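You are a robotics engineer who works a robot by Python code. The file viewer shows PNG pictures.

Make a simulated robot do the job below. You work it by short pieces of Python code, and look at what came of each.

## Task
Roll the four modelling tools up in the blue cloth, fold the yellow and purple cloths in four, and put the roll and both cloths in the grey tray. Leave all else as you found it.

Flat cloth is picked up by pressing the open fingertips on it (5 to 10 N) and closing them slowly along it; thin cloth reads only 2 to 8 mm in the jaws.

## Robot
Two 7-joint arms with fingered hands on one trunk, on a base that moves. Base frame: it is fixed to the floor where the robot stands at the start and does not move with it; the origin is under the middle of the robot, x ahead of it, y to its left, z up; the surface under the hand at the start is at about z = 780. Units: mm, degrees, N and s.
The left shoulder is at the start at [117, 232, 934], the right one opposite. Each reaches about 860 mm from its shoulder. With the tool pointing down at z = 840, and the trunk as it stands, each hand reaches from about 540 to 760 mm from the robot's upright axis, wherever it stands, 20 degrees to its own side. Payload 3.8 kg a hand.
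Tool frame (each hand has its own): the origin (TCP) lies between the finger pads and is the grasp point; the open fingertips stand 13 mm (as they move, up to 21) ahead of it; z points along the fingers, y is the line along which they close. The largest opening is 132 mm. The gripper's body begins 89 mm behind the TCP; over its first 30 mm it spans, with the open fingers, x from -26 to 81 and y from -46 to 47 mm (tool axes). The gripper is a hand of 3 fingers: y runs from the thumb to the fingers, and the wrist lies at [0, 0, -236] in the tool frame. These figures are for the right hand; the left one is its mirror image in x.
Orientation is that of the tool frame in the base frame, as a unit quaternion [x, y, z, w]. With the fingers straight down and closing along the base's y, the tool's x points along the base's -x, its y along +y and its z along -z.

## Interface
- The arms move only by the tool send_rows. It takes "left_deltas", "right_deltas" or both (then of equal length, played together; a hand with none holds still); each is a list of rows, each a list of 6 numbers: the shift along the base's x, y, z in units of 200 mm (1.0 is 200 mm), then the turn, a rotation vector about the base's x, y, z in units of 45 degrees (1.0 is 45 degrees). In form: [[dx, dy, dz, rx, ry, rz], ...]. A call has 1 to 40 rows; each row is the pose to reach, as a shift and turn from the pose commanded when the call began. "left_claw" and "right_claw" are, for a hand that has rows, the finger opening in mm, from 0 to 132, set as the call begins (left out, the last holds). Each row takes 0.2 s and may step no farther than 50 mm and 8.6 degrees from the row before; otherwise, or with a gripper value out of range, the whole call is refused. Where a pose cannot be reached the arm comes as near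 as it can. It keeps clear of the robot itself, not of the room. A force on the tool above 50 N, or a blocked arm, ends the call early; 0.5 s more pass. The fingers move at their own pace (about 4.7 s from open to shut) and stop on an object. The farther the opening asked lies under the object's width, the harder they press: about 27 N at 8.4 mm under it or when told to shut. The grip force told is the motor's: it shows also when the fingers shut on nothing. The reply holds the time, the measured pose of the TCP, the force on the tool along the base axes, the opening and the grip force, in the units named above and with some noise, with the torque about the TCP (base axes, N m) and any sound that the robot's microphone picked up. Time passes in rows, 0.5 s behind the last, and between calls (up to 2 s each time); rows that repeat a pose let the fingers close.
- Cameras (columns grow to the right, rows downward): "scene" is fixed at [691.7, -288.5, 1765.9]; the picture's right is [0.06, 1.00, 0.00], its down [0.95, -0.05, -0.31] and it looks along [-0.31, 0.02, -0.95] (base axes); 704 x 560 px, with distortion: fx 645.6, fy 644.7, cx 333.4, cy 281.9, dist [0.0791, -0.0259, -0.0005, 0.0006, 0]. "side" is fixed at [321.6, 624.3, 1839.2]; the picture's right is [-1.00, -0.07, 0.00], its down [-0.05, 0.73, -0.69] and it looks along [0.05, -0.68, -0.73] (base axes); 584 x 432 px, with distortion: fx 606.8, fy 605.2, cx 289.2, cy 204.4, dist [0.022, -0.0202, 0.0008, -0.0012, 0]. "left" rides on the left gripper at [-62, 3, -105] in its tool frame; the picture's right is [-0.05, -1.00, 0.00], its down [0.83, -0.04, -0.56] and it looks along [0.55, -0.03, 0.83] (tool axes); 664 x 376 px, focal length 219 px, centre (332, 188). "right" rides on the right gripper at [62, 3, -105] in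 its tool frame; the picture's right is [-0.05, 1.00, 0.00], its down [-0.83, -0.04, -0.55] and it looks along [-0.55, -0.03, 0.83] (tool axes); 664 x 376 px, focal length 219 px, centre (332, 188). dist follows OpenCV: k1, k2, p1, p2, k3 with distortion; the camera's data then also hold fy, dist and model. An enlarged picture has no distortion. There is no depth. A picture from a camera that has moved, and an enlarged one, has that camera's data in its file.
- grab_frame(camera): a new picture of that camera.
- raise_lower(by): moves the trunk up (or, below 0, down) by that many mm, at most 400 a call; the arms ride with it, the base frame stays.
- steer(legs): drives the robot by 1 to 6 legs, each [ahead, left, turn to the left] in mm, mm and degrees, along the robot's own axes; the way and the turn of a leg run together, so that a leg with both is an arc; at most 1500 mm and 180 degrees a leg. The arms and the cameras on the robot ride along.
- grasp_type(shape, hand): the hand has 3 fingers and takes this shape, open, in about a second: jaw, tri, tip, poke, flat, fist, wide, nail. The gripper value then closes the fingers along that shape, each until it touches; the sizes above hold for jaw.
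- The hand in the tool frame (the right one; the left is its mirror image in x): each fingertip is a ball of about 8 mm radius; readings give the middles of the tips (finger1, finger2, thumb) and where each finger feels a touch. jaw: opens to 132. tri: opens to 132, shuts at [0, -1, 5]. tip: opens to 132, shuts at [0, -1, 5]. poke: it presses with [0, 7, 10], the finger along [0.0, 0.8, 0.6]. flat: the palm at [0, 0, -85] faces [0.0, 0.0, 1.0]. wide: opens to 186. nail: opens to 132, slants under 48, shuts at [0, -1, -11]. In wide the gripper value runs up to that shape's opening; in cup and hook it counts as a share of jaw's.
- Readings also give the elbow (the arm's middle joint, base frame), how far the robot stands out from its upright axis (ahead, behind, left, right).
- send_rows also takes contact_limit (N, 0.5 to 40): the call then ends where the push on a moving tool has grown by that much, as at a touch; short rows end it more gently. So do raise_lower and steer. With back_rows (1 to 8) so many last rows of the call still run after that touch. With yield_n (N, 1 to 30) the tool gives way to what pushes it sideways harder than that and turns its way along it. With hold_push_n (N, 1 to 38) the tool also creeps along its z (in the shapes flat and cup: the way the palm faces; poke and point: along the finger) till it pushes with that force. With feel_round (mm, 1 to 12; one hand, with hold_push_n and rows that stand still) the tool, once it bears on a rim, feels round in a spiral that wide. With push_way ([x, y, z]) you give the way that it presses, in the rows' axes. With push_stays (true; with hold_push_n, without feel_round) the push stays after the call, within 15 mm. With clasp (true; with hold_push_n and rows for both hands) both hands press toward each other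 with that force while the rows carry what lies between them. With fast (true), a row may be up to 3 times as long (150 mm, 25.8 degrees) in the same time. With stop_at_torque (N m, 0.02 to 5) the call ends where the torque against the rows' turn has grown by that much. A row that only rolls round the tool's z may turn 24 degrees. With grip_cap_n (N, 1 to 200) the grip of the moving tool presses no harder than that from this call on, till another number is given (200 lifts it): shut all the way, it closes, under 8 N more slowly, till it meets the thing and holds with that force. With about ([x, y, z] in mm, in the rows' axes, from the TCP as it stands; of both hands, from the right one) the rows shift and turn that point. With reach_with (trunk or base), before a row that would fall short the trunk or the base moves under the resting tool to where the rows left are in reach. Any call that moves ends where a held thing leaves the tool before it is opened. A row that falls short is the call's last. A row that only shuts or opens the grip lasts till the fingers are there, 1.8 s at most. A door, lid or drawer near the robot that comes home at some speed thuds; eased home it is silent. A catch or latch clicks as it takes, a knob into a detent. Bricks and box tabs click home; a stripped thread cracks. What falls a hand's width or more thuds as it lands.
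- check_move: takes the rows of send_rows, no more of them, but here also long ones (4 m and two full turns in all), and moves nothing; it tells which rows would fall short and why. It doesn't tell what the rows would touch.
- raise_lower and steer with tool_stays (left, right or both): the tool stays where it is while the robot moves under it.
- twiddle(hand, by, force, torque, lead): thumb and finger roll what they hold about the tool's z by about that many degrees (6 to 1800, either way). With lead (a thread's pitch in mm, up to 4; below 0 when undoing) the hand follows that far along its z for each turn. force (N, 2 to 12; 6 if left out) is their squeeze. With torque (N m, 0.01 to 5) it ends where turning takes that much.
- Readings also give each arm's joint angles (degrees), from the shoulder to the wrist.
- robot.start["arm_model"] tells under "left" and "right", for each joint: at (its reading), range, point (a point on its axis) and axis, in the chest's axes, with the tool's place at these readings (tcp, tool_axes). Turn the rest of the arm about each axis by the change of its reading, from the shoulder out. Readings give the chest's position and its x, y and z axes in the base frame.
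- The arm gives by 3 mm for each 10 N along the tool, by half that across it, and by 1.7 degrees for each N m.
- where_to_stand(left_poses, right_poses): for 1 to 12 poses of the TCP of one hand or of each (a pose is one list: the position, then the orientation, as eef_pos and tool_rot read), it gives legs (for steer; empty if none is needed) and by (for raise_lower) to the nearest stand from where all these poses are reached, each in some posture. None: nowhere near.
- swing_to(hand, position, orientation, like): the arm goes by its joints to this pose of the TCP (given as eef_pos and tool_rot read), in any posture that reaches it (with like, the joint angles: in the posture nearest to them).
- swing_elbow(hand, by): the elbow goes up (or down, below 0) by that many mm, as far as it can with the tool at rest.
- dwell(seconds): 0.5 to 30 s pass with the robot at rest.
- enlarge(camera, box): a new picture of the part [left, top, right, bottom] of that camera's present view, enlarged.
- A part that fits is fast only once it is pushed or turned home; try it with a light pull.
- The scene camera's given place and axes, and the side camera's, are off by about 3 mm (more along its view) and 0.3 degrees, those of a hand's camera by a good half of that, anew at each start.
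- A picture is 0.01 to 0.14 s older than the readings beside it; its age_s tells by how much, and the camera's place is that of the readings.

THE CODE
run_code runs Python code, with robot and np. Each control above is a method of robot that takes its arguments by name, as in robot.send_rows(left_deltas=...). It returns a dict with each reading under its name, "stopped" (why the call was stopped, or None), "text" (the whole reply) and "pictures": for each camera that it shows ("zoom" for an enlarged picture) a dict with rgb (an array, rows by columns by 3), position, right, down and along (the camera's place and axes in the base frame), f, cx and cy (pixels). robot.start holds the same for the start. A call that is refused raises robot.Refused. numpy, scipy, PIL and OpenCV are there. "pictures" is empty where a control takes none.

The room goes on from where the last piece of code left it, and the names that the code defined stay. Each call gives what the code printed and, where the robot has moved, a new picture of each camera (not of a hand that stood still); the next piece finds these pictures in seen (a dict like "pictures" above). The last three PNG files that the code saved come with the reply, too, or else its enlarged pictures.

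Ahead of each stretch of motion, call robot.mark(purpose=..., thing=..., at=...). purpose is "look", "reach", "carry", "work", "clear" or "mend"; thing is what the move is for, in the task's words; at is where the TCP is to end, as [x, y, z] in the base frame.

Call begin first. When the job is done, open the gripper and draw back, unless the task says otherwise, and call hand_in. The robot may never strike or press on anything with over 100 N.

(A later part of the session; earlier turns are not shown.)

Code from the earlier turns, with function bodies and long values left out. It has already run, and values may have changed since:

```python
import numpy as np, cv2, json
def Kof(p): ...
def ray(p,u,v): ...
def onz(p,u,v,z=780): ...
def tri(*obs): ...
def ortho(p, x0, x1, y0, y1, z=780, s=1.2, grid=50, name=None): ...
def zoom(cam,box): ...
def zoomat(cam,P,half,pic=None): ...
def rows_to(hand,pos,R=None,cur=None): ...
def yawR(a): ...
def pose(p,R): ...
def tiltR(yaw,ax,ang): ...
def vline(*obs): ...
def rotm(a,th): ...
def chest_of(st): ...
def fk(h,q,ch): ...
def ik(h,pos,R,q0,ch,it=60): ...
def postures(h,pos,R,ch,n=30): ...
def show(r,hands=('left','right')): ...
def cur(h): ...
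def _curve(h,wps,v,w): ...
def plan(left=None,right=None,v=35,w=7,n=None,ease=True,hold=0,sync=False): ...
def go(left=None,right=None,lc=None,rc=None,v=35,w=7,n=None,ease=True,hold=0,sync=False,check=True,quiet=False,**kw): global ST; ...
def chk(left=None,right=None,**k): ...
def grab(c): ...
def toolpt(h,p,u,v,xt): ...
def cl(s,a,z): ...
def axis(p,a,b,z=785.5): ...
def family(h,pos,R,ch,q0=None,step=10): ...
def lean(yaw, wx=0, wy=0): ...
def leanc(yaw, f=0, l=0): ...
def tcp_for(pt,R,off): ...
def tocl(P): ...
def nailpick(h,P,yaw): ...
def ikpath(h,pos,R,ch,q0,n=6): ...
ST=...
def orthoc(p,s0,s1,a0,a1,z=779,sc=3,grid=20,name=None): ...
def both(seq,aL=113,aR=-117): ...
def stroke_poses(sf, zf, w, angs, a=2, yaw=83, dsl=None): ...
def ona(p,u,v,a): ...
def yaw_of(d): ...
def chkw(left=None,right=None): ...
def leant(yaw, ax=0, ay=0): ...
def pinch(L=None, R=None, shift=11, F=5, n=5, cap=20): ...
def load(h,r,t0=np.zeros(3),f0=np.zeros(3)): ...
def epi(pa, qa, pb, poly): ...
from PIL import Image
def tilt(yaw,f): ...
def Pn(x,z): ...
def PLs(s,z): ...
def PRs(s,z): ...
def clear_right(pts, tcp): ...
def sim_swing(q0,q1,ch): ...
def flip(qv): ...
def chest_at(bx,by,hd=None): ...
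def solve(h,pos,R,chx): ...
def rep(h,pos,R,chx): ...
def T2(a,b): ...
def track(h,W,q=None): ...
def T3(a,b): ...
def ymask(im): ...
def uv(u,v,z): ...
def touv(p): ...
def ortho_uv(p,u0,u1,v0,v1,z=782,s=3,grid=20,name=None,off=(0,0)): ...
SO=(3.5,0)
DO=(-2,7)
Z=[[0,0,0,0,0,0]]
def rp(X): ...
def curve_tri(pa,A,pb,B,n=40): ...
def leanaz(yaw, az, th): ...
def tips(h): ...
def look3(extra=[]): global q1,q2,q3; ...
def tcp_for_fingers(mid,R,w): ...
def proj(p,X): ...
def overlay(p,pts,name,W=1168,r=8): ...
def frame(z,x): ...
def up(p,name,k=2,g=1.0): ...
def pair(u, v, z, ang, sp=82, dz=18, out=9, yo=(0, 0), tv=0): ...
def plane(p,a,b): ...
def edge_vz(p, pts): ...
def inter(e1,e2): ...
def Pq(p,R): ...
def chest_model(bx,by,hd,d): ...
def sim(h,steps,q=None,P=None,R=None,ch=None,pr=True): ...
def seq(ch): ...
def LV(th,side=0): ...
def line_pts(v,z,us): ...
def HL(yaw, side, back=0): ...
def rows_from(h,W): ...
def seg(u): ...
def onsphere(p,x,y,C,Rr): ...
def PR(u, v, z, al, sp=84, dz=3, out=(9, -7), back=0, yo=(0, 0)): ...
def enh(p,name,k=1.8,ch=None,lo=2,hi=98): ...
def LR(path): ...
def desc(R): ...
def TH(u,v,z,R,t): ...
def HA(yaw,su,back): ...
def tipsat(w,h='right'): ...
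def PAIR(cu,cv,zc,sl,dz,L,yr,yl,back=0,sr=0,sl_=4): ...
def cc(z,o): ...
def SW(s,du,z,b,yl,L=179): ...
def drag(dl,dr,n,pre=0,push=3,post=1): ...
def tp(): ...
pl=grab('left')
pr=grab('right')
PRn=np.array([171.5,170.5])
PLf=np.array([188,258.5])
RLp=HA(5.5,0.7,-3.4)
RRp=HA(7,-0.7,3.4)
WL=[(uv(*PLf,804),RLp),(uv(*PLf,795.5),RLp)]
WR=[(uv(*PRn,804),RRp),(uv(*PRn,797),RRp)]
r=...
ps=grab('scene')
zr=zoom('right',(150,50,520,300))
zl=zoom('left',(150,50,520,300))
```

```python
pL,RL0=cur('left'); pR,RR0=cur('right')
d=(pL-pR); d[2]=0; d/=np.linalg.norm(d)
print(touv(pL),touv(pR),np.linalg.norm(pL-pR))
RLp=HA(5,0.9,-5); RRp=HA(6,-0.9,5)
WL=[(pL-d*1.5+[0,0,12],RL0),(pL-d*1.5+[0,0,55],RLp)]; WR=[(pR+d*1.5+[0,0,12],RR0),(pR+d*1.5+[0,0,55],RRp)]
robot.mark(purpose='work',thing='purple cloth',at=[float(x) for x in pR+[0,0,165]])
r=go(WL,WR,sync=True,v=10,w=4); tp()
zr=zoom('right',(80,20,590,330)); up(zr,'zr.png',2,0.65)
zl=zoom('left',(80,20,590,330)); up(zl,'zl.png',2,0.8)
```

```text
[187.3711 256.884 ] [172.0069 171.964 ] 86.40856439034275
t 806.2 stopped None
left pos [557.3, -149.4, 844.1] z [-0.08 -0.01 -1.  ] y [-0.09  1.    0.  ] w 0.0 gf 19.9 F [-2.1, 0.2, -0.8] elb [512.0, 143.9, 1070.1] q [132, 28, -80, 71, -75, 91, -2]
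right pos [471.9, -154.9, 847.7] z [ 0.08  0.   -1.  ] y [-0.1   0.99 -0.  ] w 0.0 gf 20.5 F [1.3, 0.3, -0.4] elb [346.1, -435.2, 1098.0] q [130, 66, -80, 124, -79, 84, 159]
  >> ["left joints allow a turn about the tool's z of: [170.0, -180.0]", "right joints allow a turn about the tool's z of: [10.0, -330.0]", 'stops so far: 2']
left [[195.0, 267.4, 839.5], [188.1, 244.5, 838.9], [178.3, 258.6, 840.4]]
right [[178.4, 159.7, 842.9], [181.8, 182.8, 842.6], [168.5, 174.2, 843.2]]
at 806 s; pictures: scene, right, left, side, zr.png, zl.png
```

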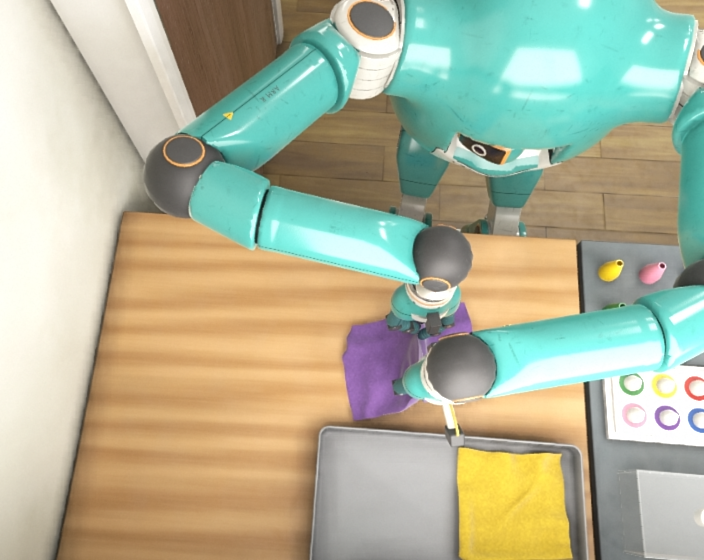

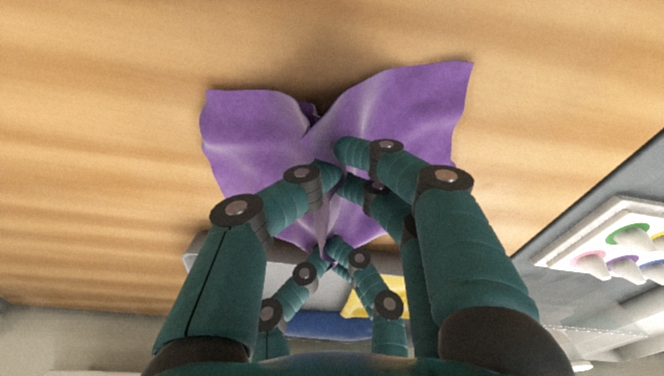

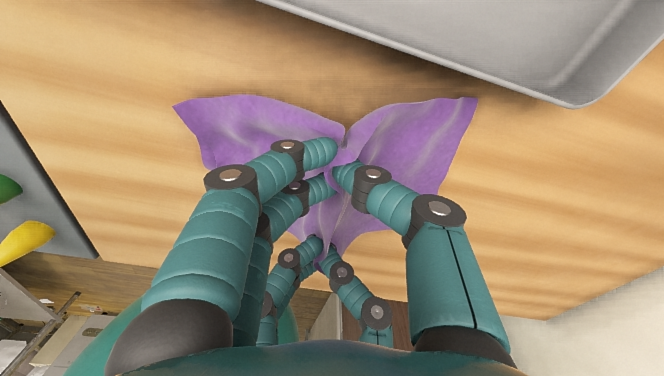

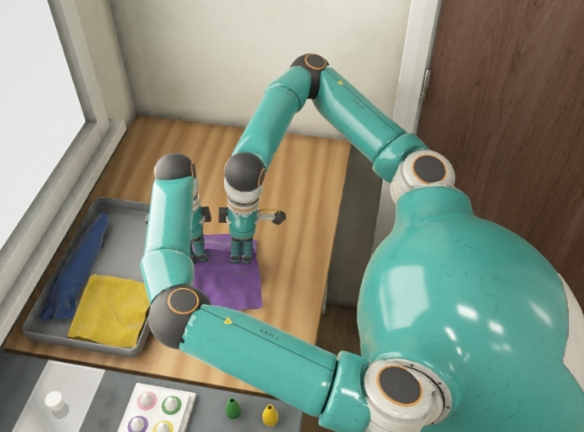

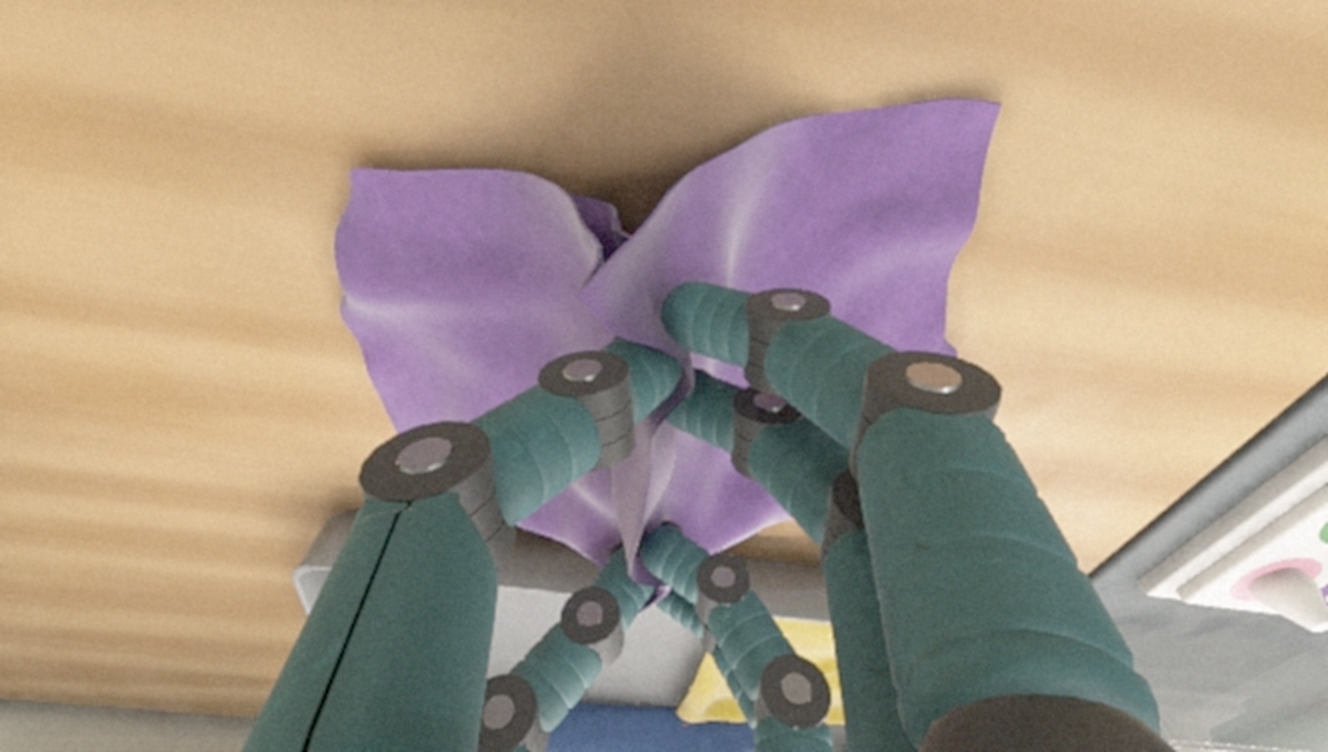

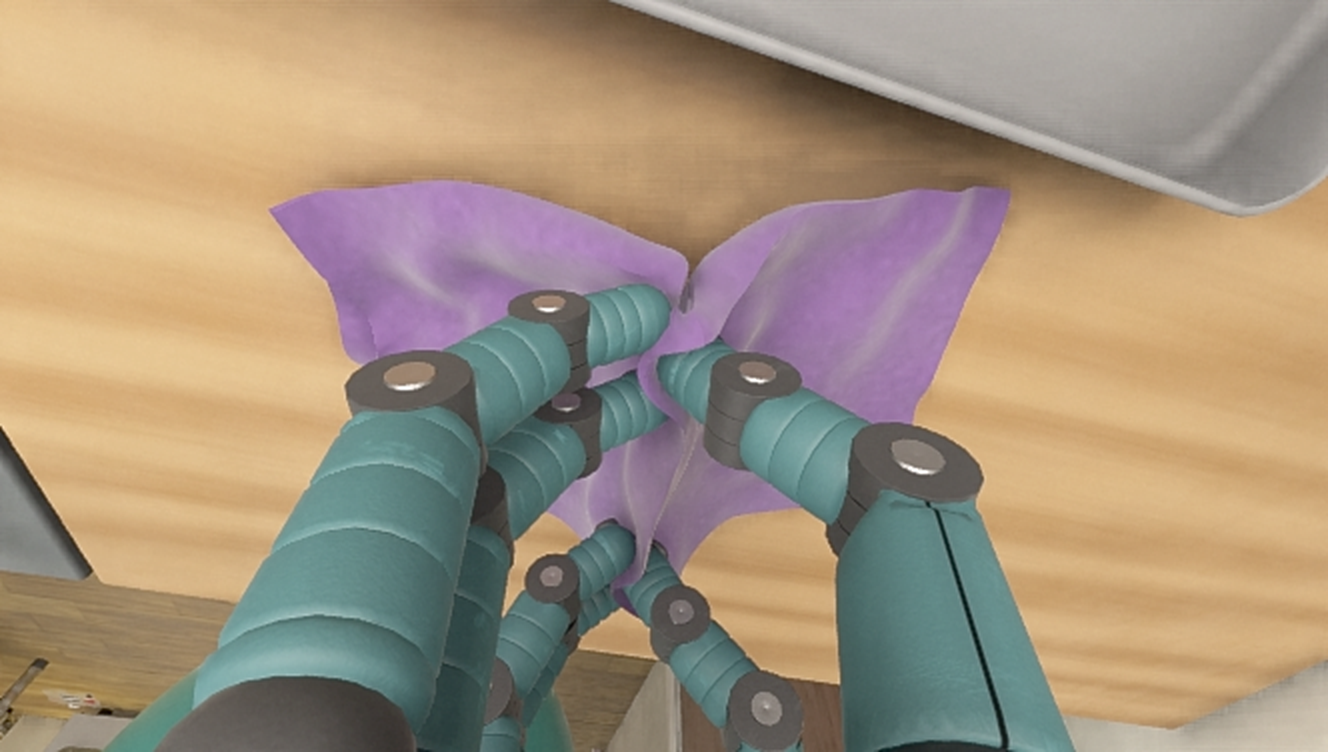

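```python
pL,RL0=cur('left'); pR,RR0=cur('right')
RLp=HA(4,1.0,-6); RRp=HA(5,-1.0,6)
WL=[(pL-d*1+[0,0,112],RLp)]; WR=[(pR+d*1+[0,0,112],RRp)]
r=go(WL,WR,sync=True,v=14,w=4,hold=2); tp()
zr=zoom('right',(150,40,520,300)); up(zr,'zr.png',2,0.6)
zl=zoom('left',(150,40,520,300)); up(zl,'zl.png',2,0.8)
zd=zoom('side',(150,200,300,320)); up(zd,'zd.png',2,0.8)
```

```text
t 808.7 stopped None
left pos [556.0, -149.3, 956.3] z [-0.11 -0.   -0.99] y [-0.07  1.    0.  ] w 0.0 gf 19.9 F [-0.6, -0.1, -0.8] elb [493.0, 129.1, 1121.9] q [141, 26, -75, 60, -68, 103, -7]
right pos [472.3, -155.1, 959.4] z [ 0.1   0.   -0.99] y [-0.09  1.   -0.01] w 0.0 gf 19.3 F [-0.3, 0.4, -0.7] elb [330.0, -426.1, 1145.7] q [141, 67, -74, 116, -67, 95, 156]
  >> ["left joints allow a turn about the tool's z of: [160.0, -200.0]", "right joints allow a turn about the tool's z of: [20.0, -330.0]", 'stops so far: 2']
left [[194.6, 266.1, 951.4], [188.3, 243.1, 951.4], [178.2, 257.0, 952.6]]
right [[178.4, 160.3, 954.3], [180.3, 184.1, 954.9], [168.3, 174.7, 955.0]]
at 809 s; pictures: scene, right, left, side, zr.png, zl.png, zd.png
```

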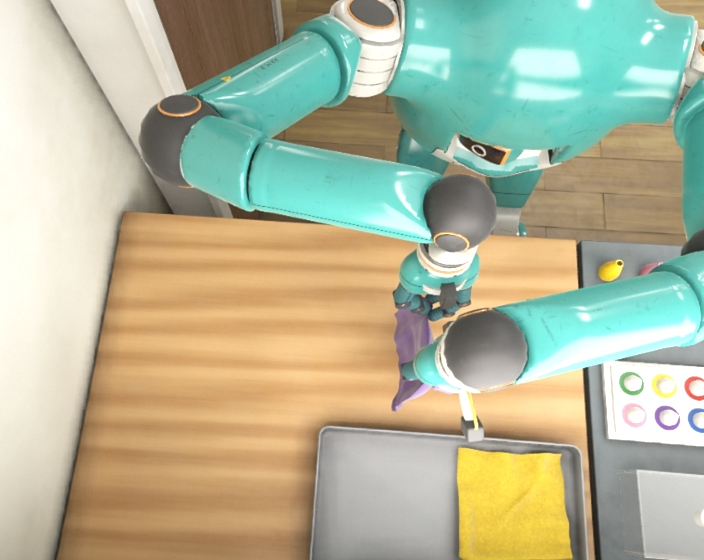

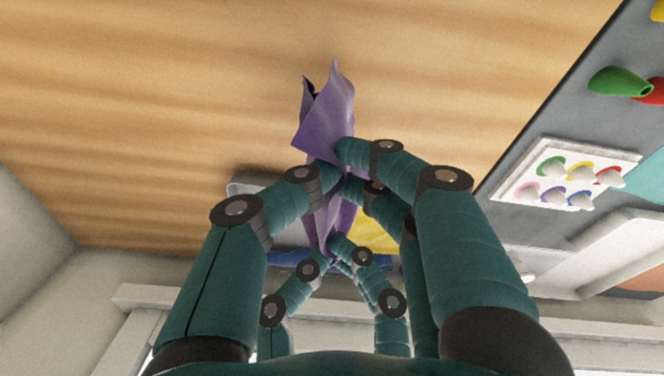

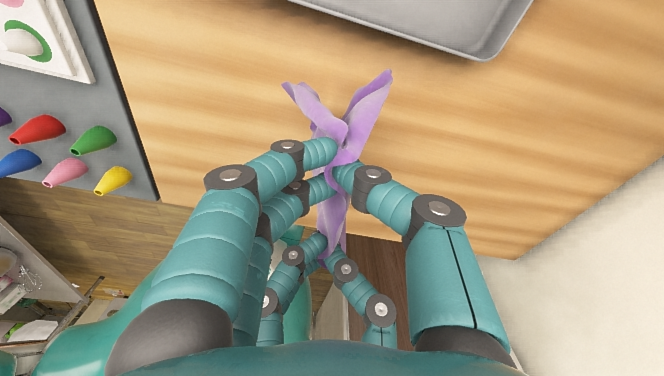

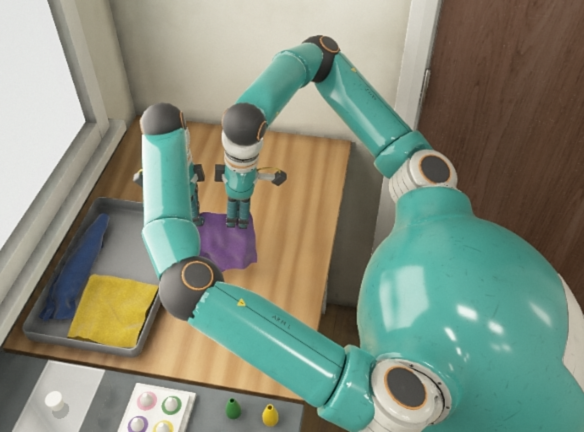

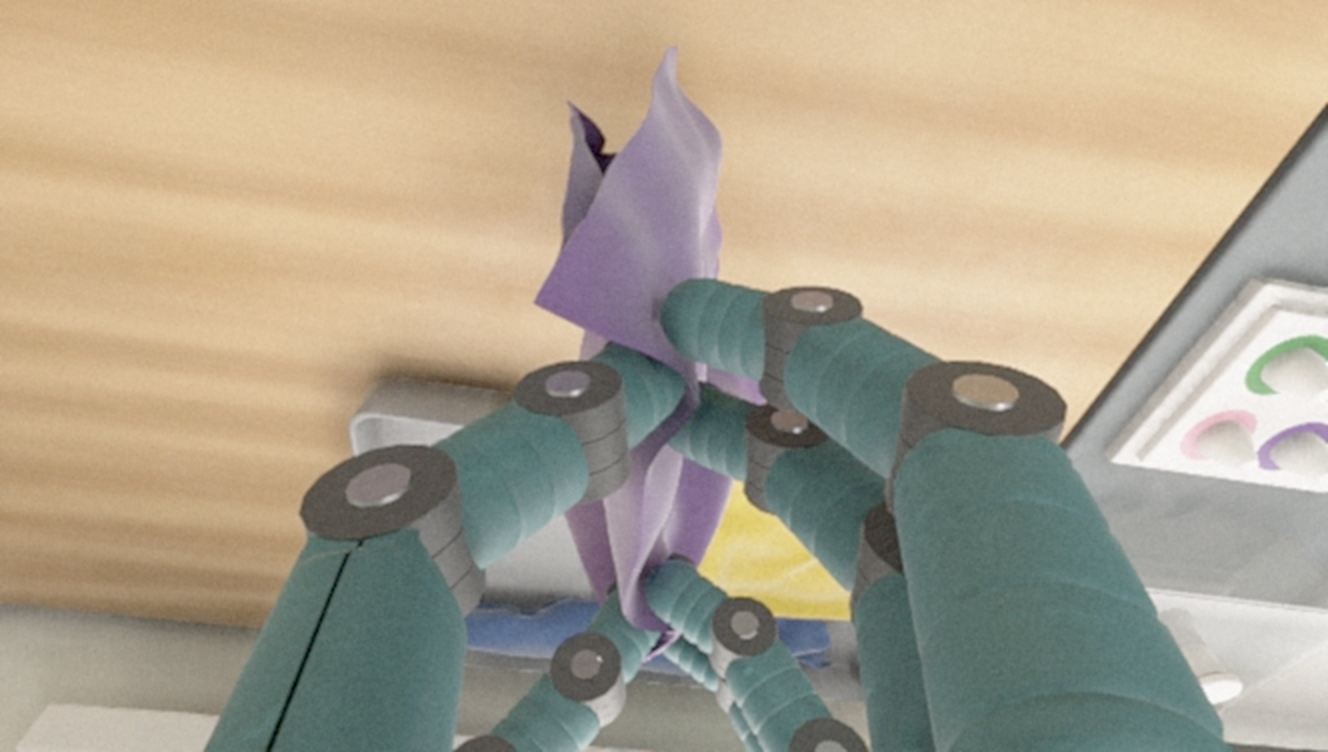

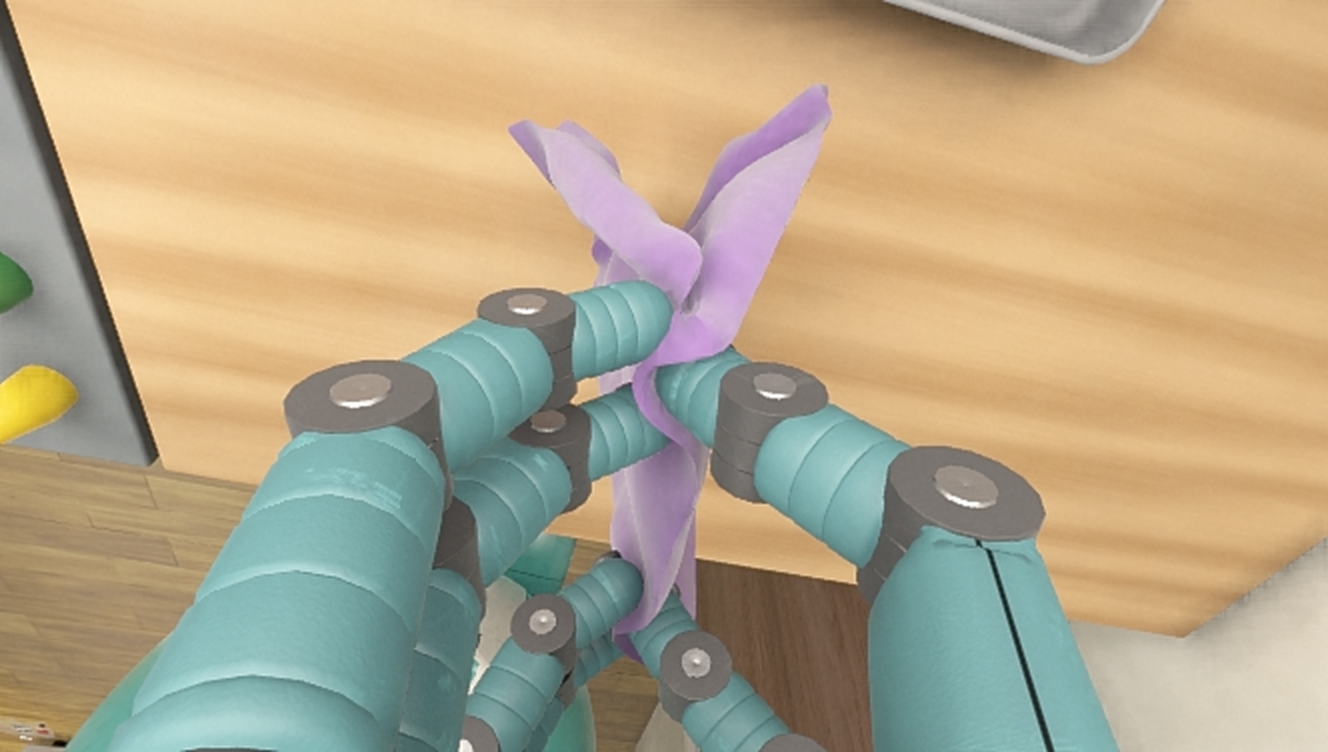

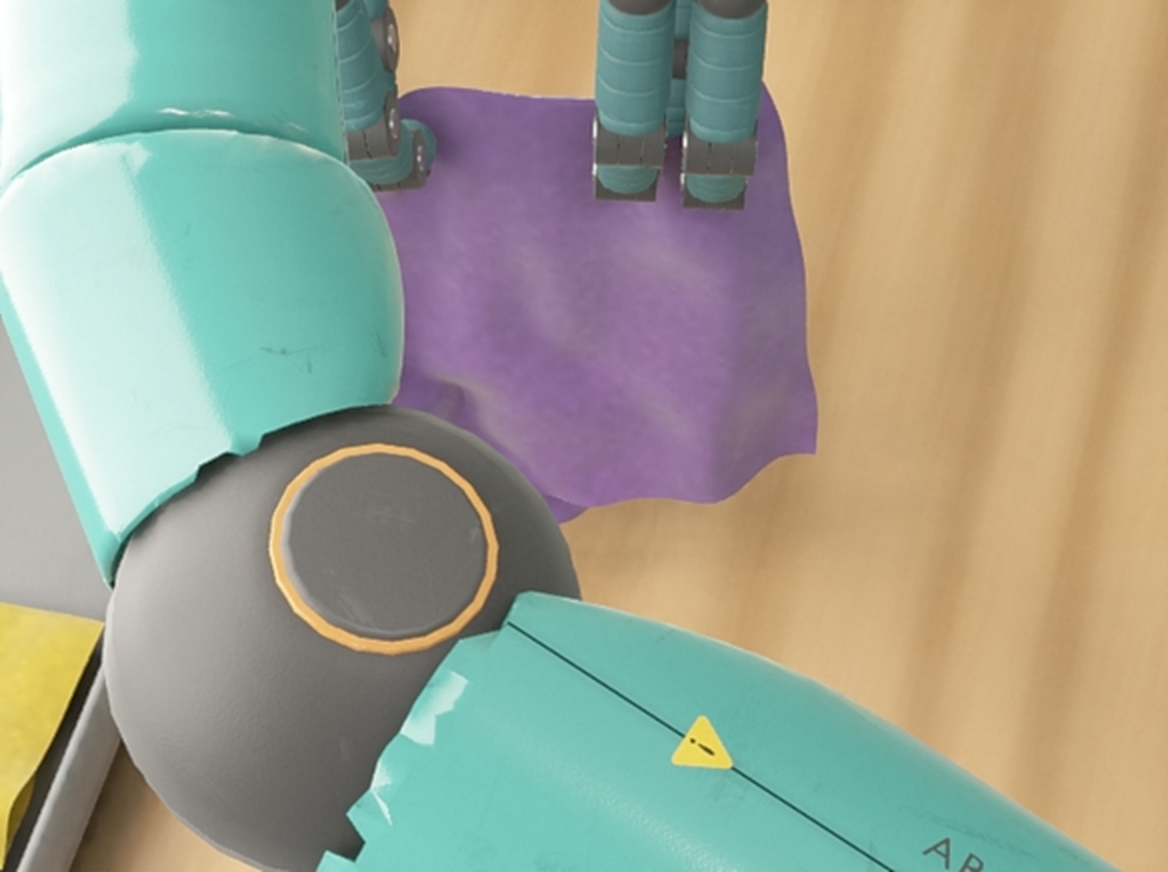

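```python
zr=zoom('right',(270,45,400,165)); up(zr,'zr.png',2,0.5)
zs=zoom('scene',(370,290,480,420)); up(zs,'zs.png',2,0.7)
zd=zoom('side',(195,210,275,285)); up(zd,'zd.png',2,0.7)
```

```text
at 809 s; pictures: zr.png, zs.png, zd.png
```

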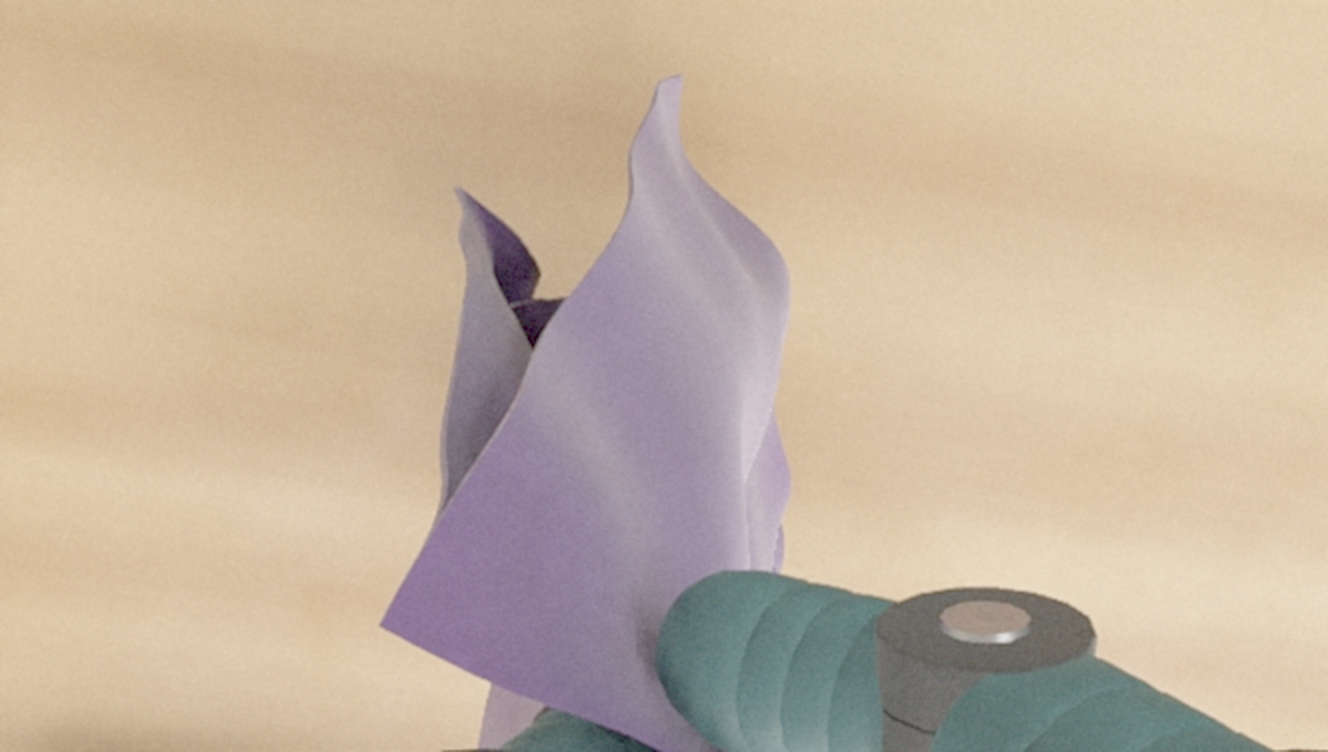

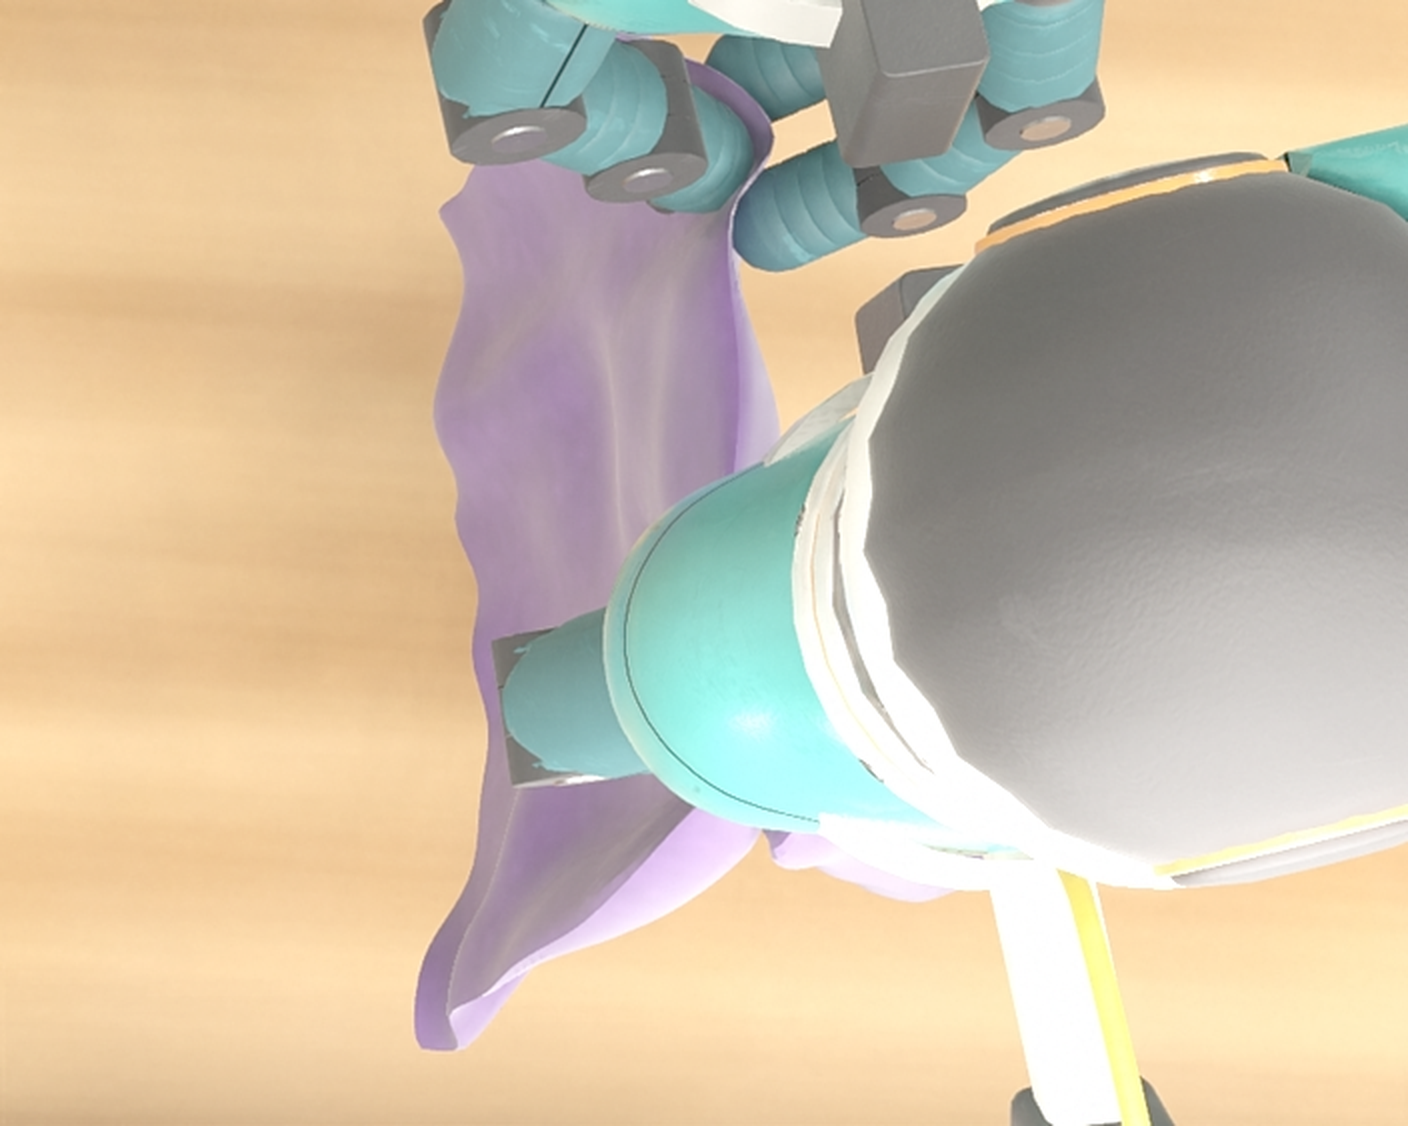

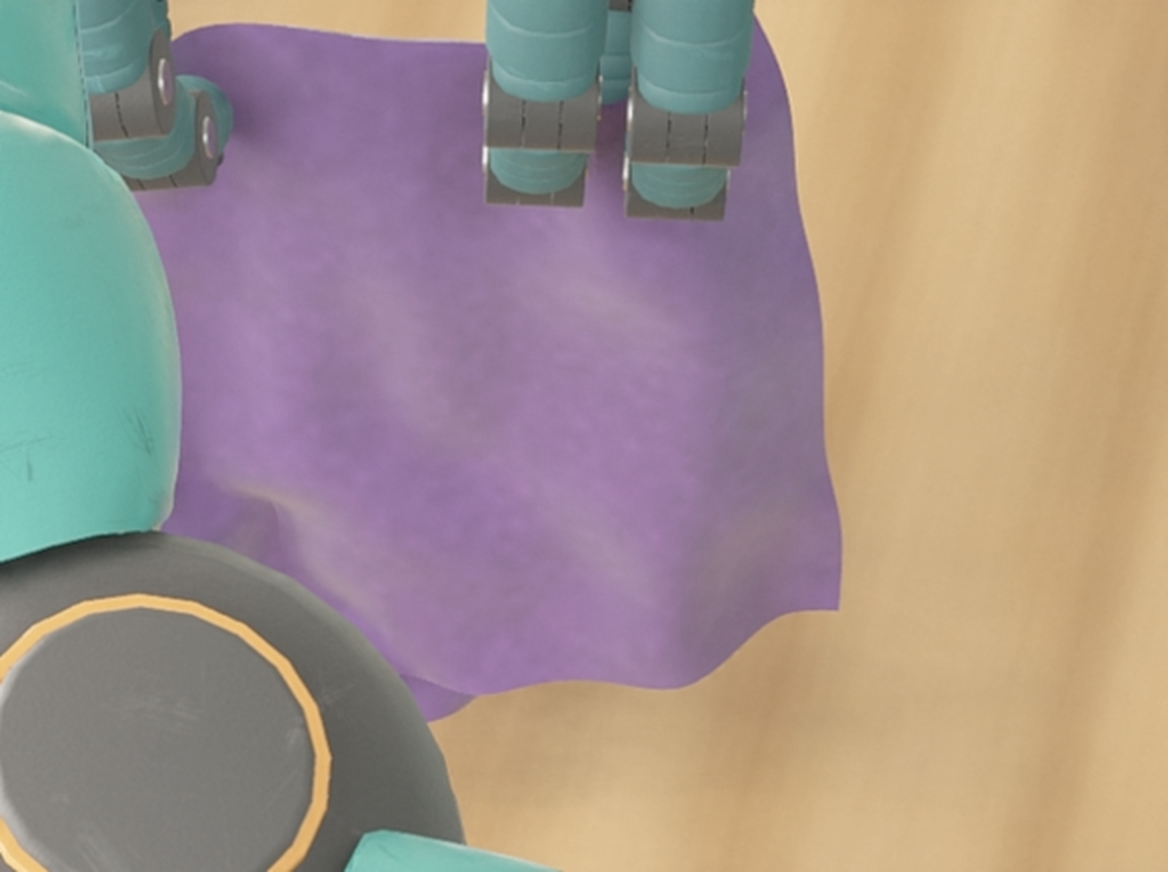

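```python
zd2=cc(zd,DO); zs2=cc(zs,SO)
print('left top corner',rp(tri((zr,675/2,76/2),(zd2,838/2,608/2))))
print('right top corner',rp(tri((zr,457/2,187/2),(zs2,441/2,211/2))))
pl=grab('left')
print('right fold corner',rp(tri((pl,391,70),(zs2,440/2,1048/2))))
print('left hem bulge',rp(tri((zr,788/2,270/2),(zd2,690/2,687/2))))
for z in (830,850,870):
    print(z,'left fold corner',touv(onz(pl,282,84,z)).round(0),'dark edge',touv(onz(zr,510/2,302/2,z)).round(0),touv(onz(zr,565/2,297/2,z)).round(0), 'peek',touv(onz(zd2,430/2,720/2,z)).round(0))
print(touv(zr['position']),zr['position'])
```

```text
left top corner ([170.0, 139.0], np.float64(820.8), [2.3, 2.3])
right top corner ([140.0, 154.0], np.float64(834.5), [0.5, 0.5])
right fold corner ([145.0, 297.0], np.float64(843.6), [0.9, 0.9])
left hem bulge ([192.0, 162.0], np.float64(820.8), [1.4, 1.4])
830 left fold corner [237. 257.] dark edge [149. 171.] [157. 168.] peek [215. 205.]
850 left fold corner [234. 264.] dark edge [150. 165.] [157. 163.] peek [229. 200.]
870 left fold corner [231. 270.] dark edge [151. 159.] [158. 157.] peek [243. 194.]
[159.4297 102.2101] [ 400.1 -158.3 1057.7]
at 809 s; pictures: none, as the robot has not moved
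```

```python
pL,RL0=cur('left'); pR,RR0=cur('right')
for su,bk in[(-22,14),(-30,12),(-30,6)]:
    print(su,bk); track('right',[(pR+d*2,HA(5,su,bk))])
ps=grab('scene'); pd=grab('side')
zs=zoom('scene',(300,420,600,560)); 
ortho_uv(ps,20,440,300,580,z=795,s=3,grid=20,name='o1.png',off=SO)
zd=zoom('side',(10,185,200,365)); up(zd,'zd.png',2,0.7)
```

```text
-22 14
r [ 474. -155.  959.] err 0.0 [132, 84, -67, 127, -69, 73, 151] elb [ 263. -490. 1116.] clr 87
-30 12
r [ 474. -155.  959.] err 0.0 [127, 88, -66, 127, -64, 66, 144] elb [ 242. -504. 1103.] clr 67
-30 6
r [ 474. -155.  959.] err 0.0 [126, 86, -66, 122, -59, 70, 141] elb [ 255. -499. 1101.] clr 78
at 809 s; pictures: o1.png, zd.png
```

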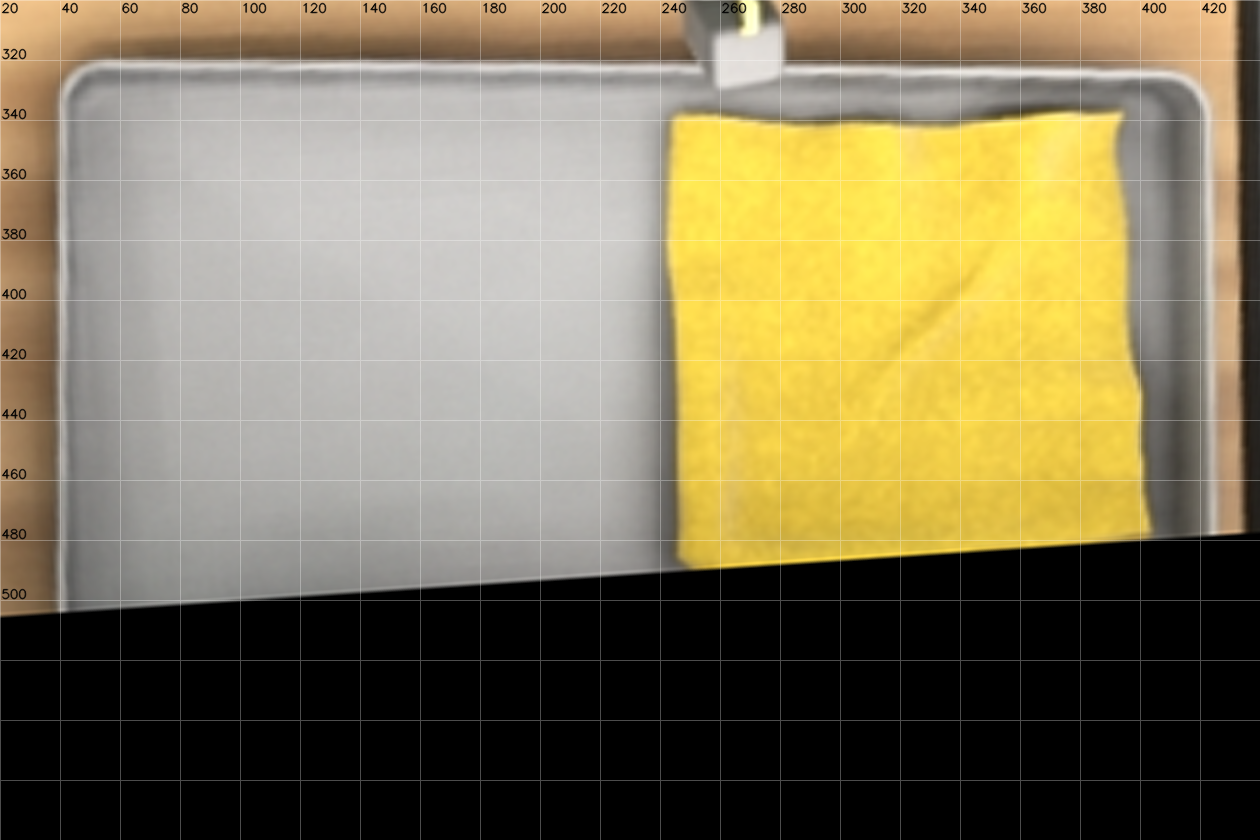

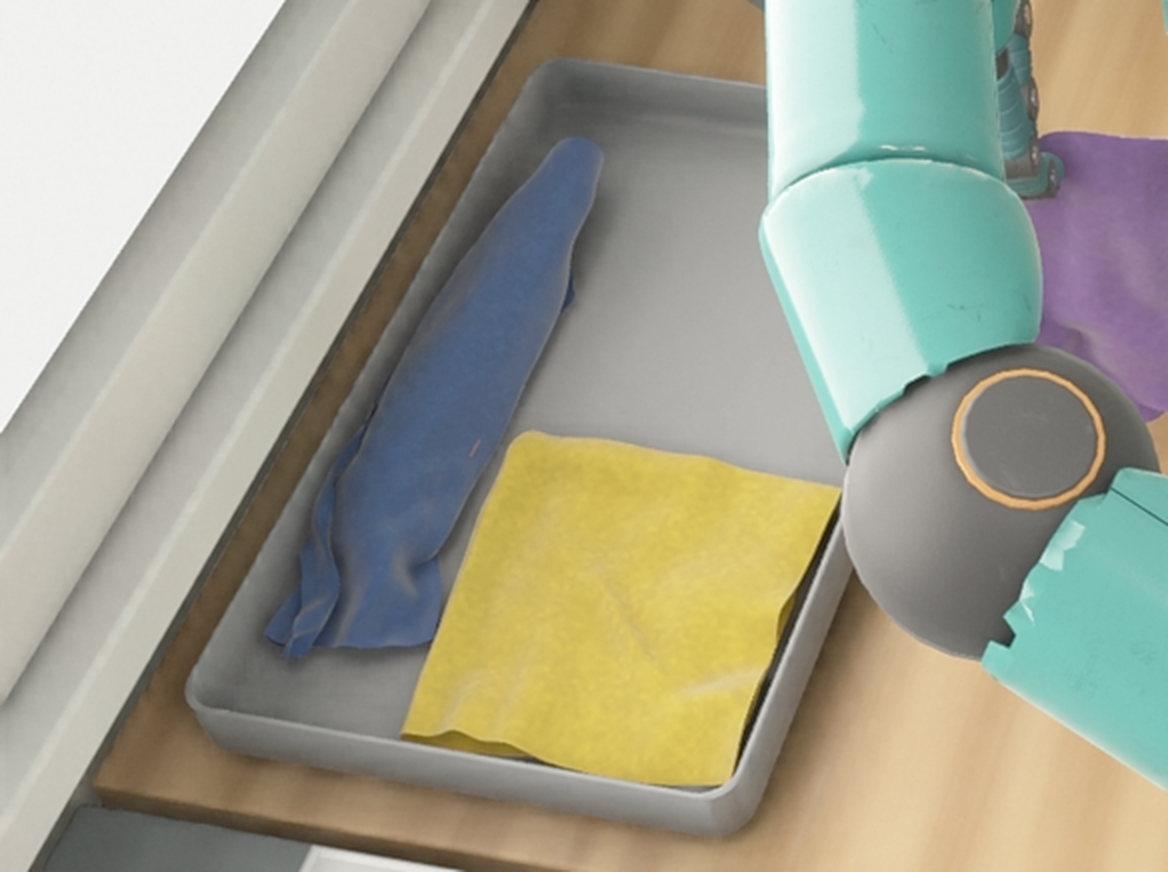

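```python
robot.mark(purpose='look',thing='purple cloth',at=[float(x) for x in pR])
r=go(None,[(pR+d*2.5,HA(5,-25,11))],w=6,hold=1)
zr=zoom('right',(190,30,390,170)); up(zr,'zr.png',2,0.5)
zl=zoom('left',(150,40,520,300)); up(zl,'zl.png',2,0.8)
```

```text
t 810.6 stopped None
right pos [474.3, -154.5, 959.2] z [ 0.24  0.4  -0.89] y [-0.13  0.92  0.37] w 0.0 gf 20.5 F [-0.5, 0.3, -0.5] elb [260.1, -493.9, 1108.9] q [129, 85, -66, 125, -65, 72, 148]
  >> ["right joints allow a turn about the tool's z of: [20.0, -330.0]", 'stops so far: 2']
at 811 s; pictures: scene, right, side, zr.png, zl.png
```

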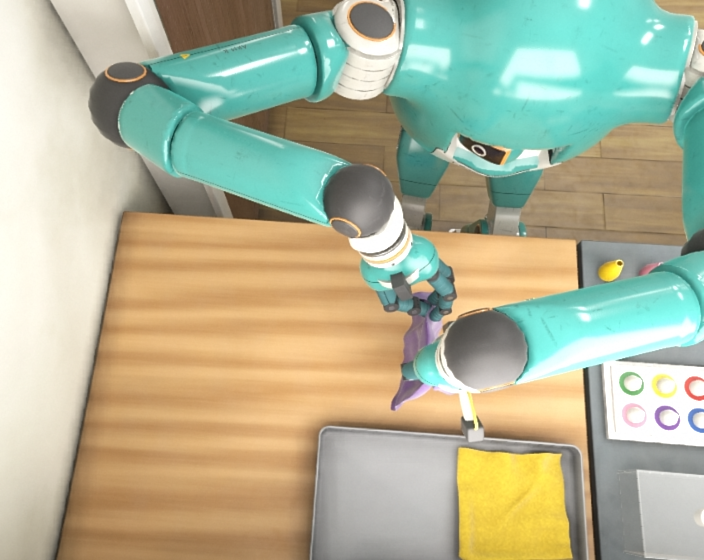

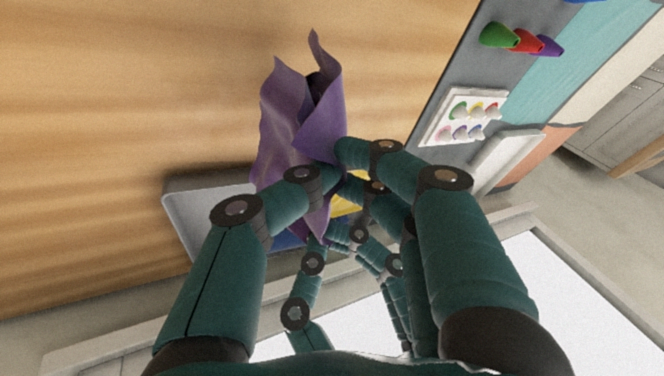

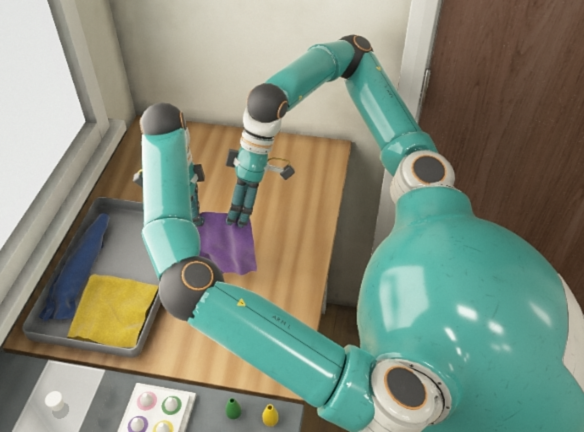

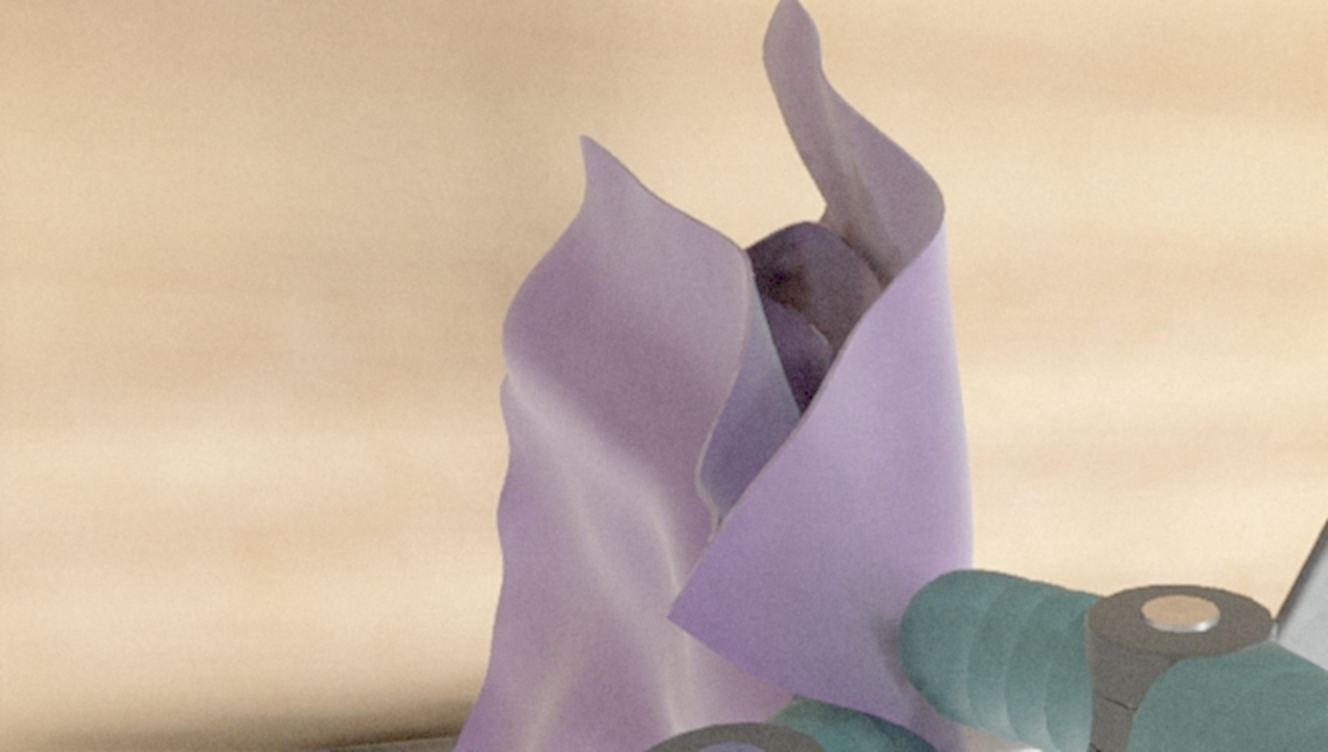

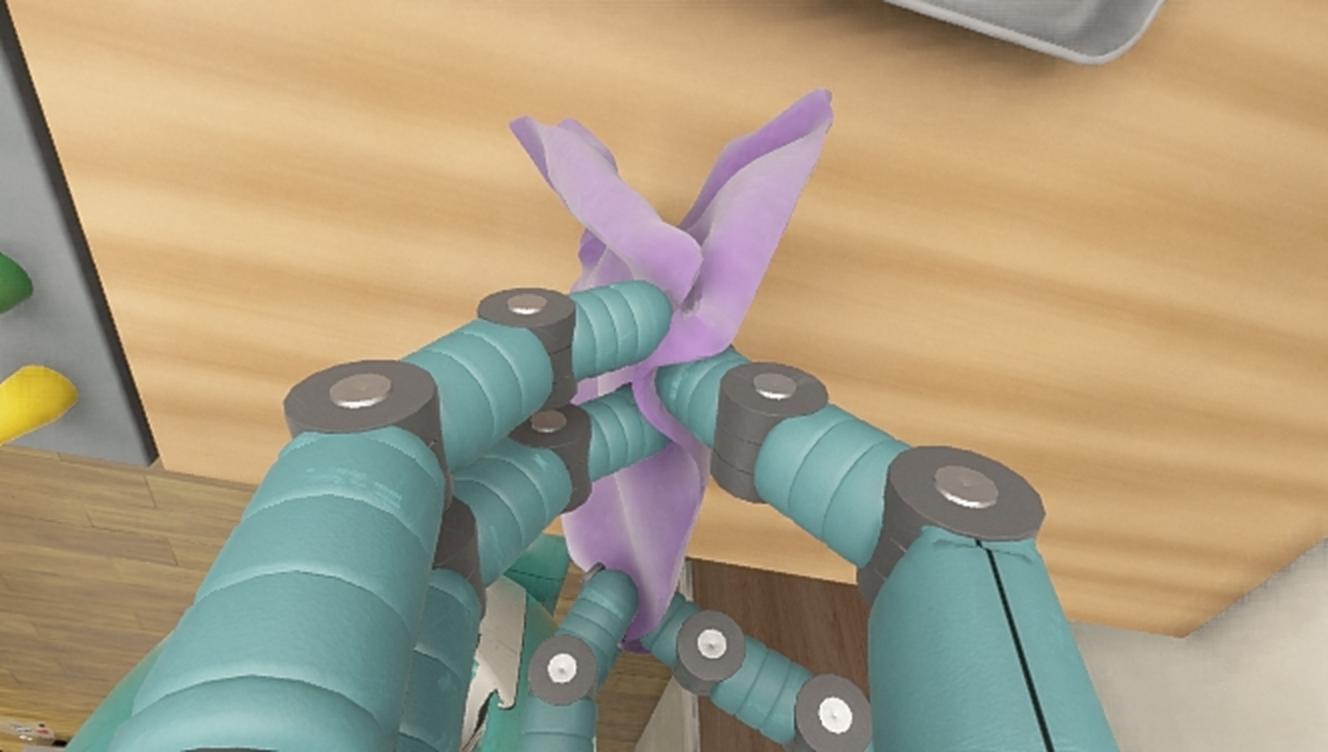

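```python
acc=[]
for k in range(6):
    z_=zoom('right',(275,55,355,125)); acc.append(z_['rgb'].astype(float))
zr2=dict(z_); zr2['rgb']=np.mean(acc,0); 
a_=np.clip(zr2['rgb']/90.,0,1)**0.6*255
Image.fromarray(a_.astype(np.uint8)).resize((1328,752),Image.LANCZOS).save('zr2.png')
zd=zoom('side',(195,205,275,285)); up(zd,'zd.png',2,0.7)
zs=zoom('scene',(380,270,470,360)); up(zs,'zs.png',2,0.7)
```

```text
at 811 s; pictures: zr2.png, zd.png, zs.png
```

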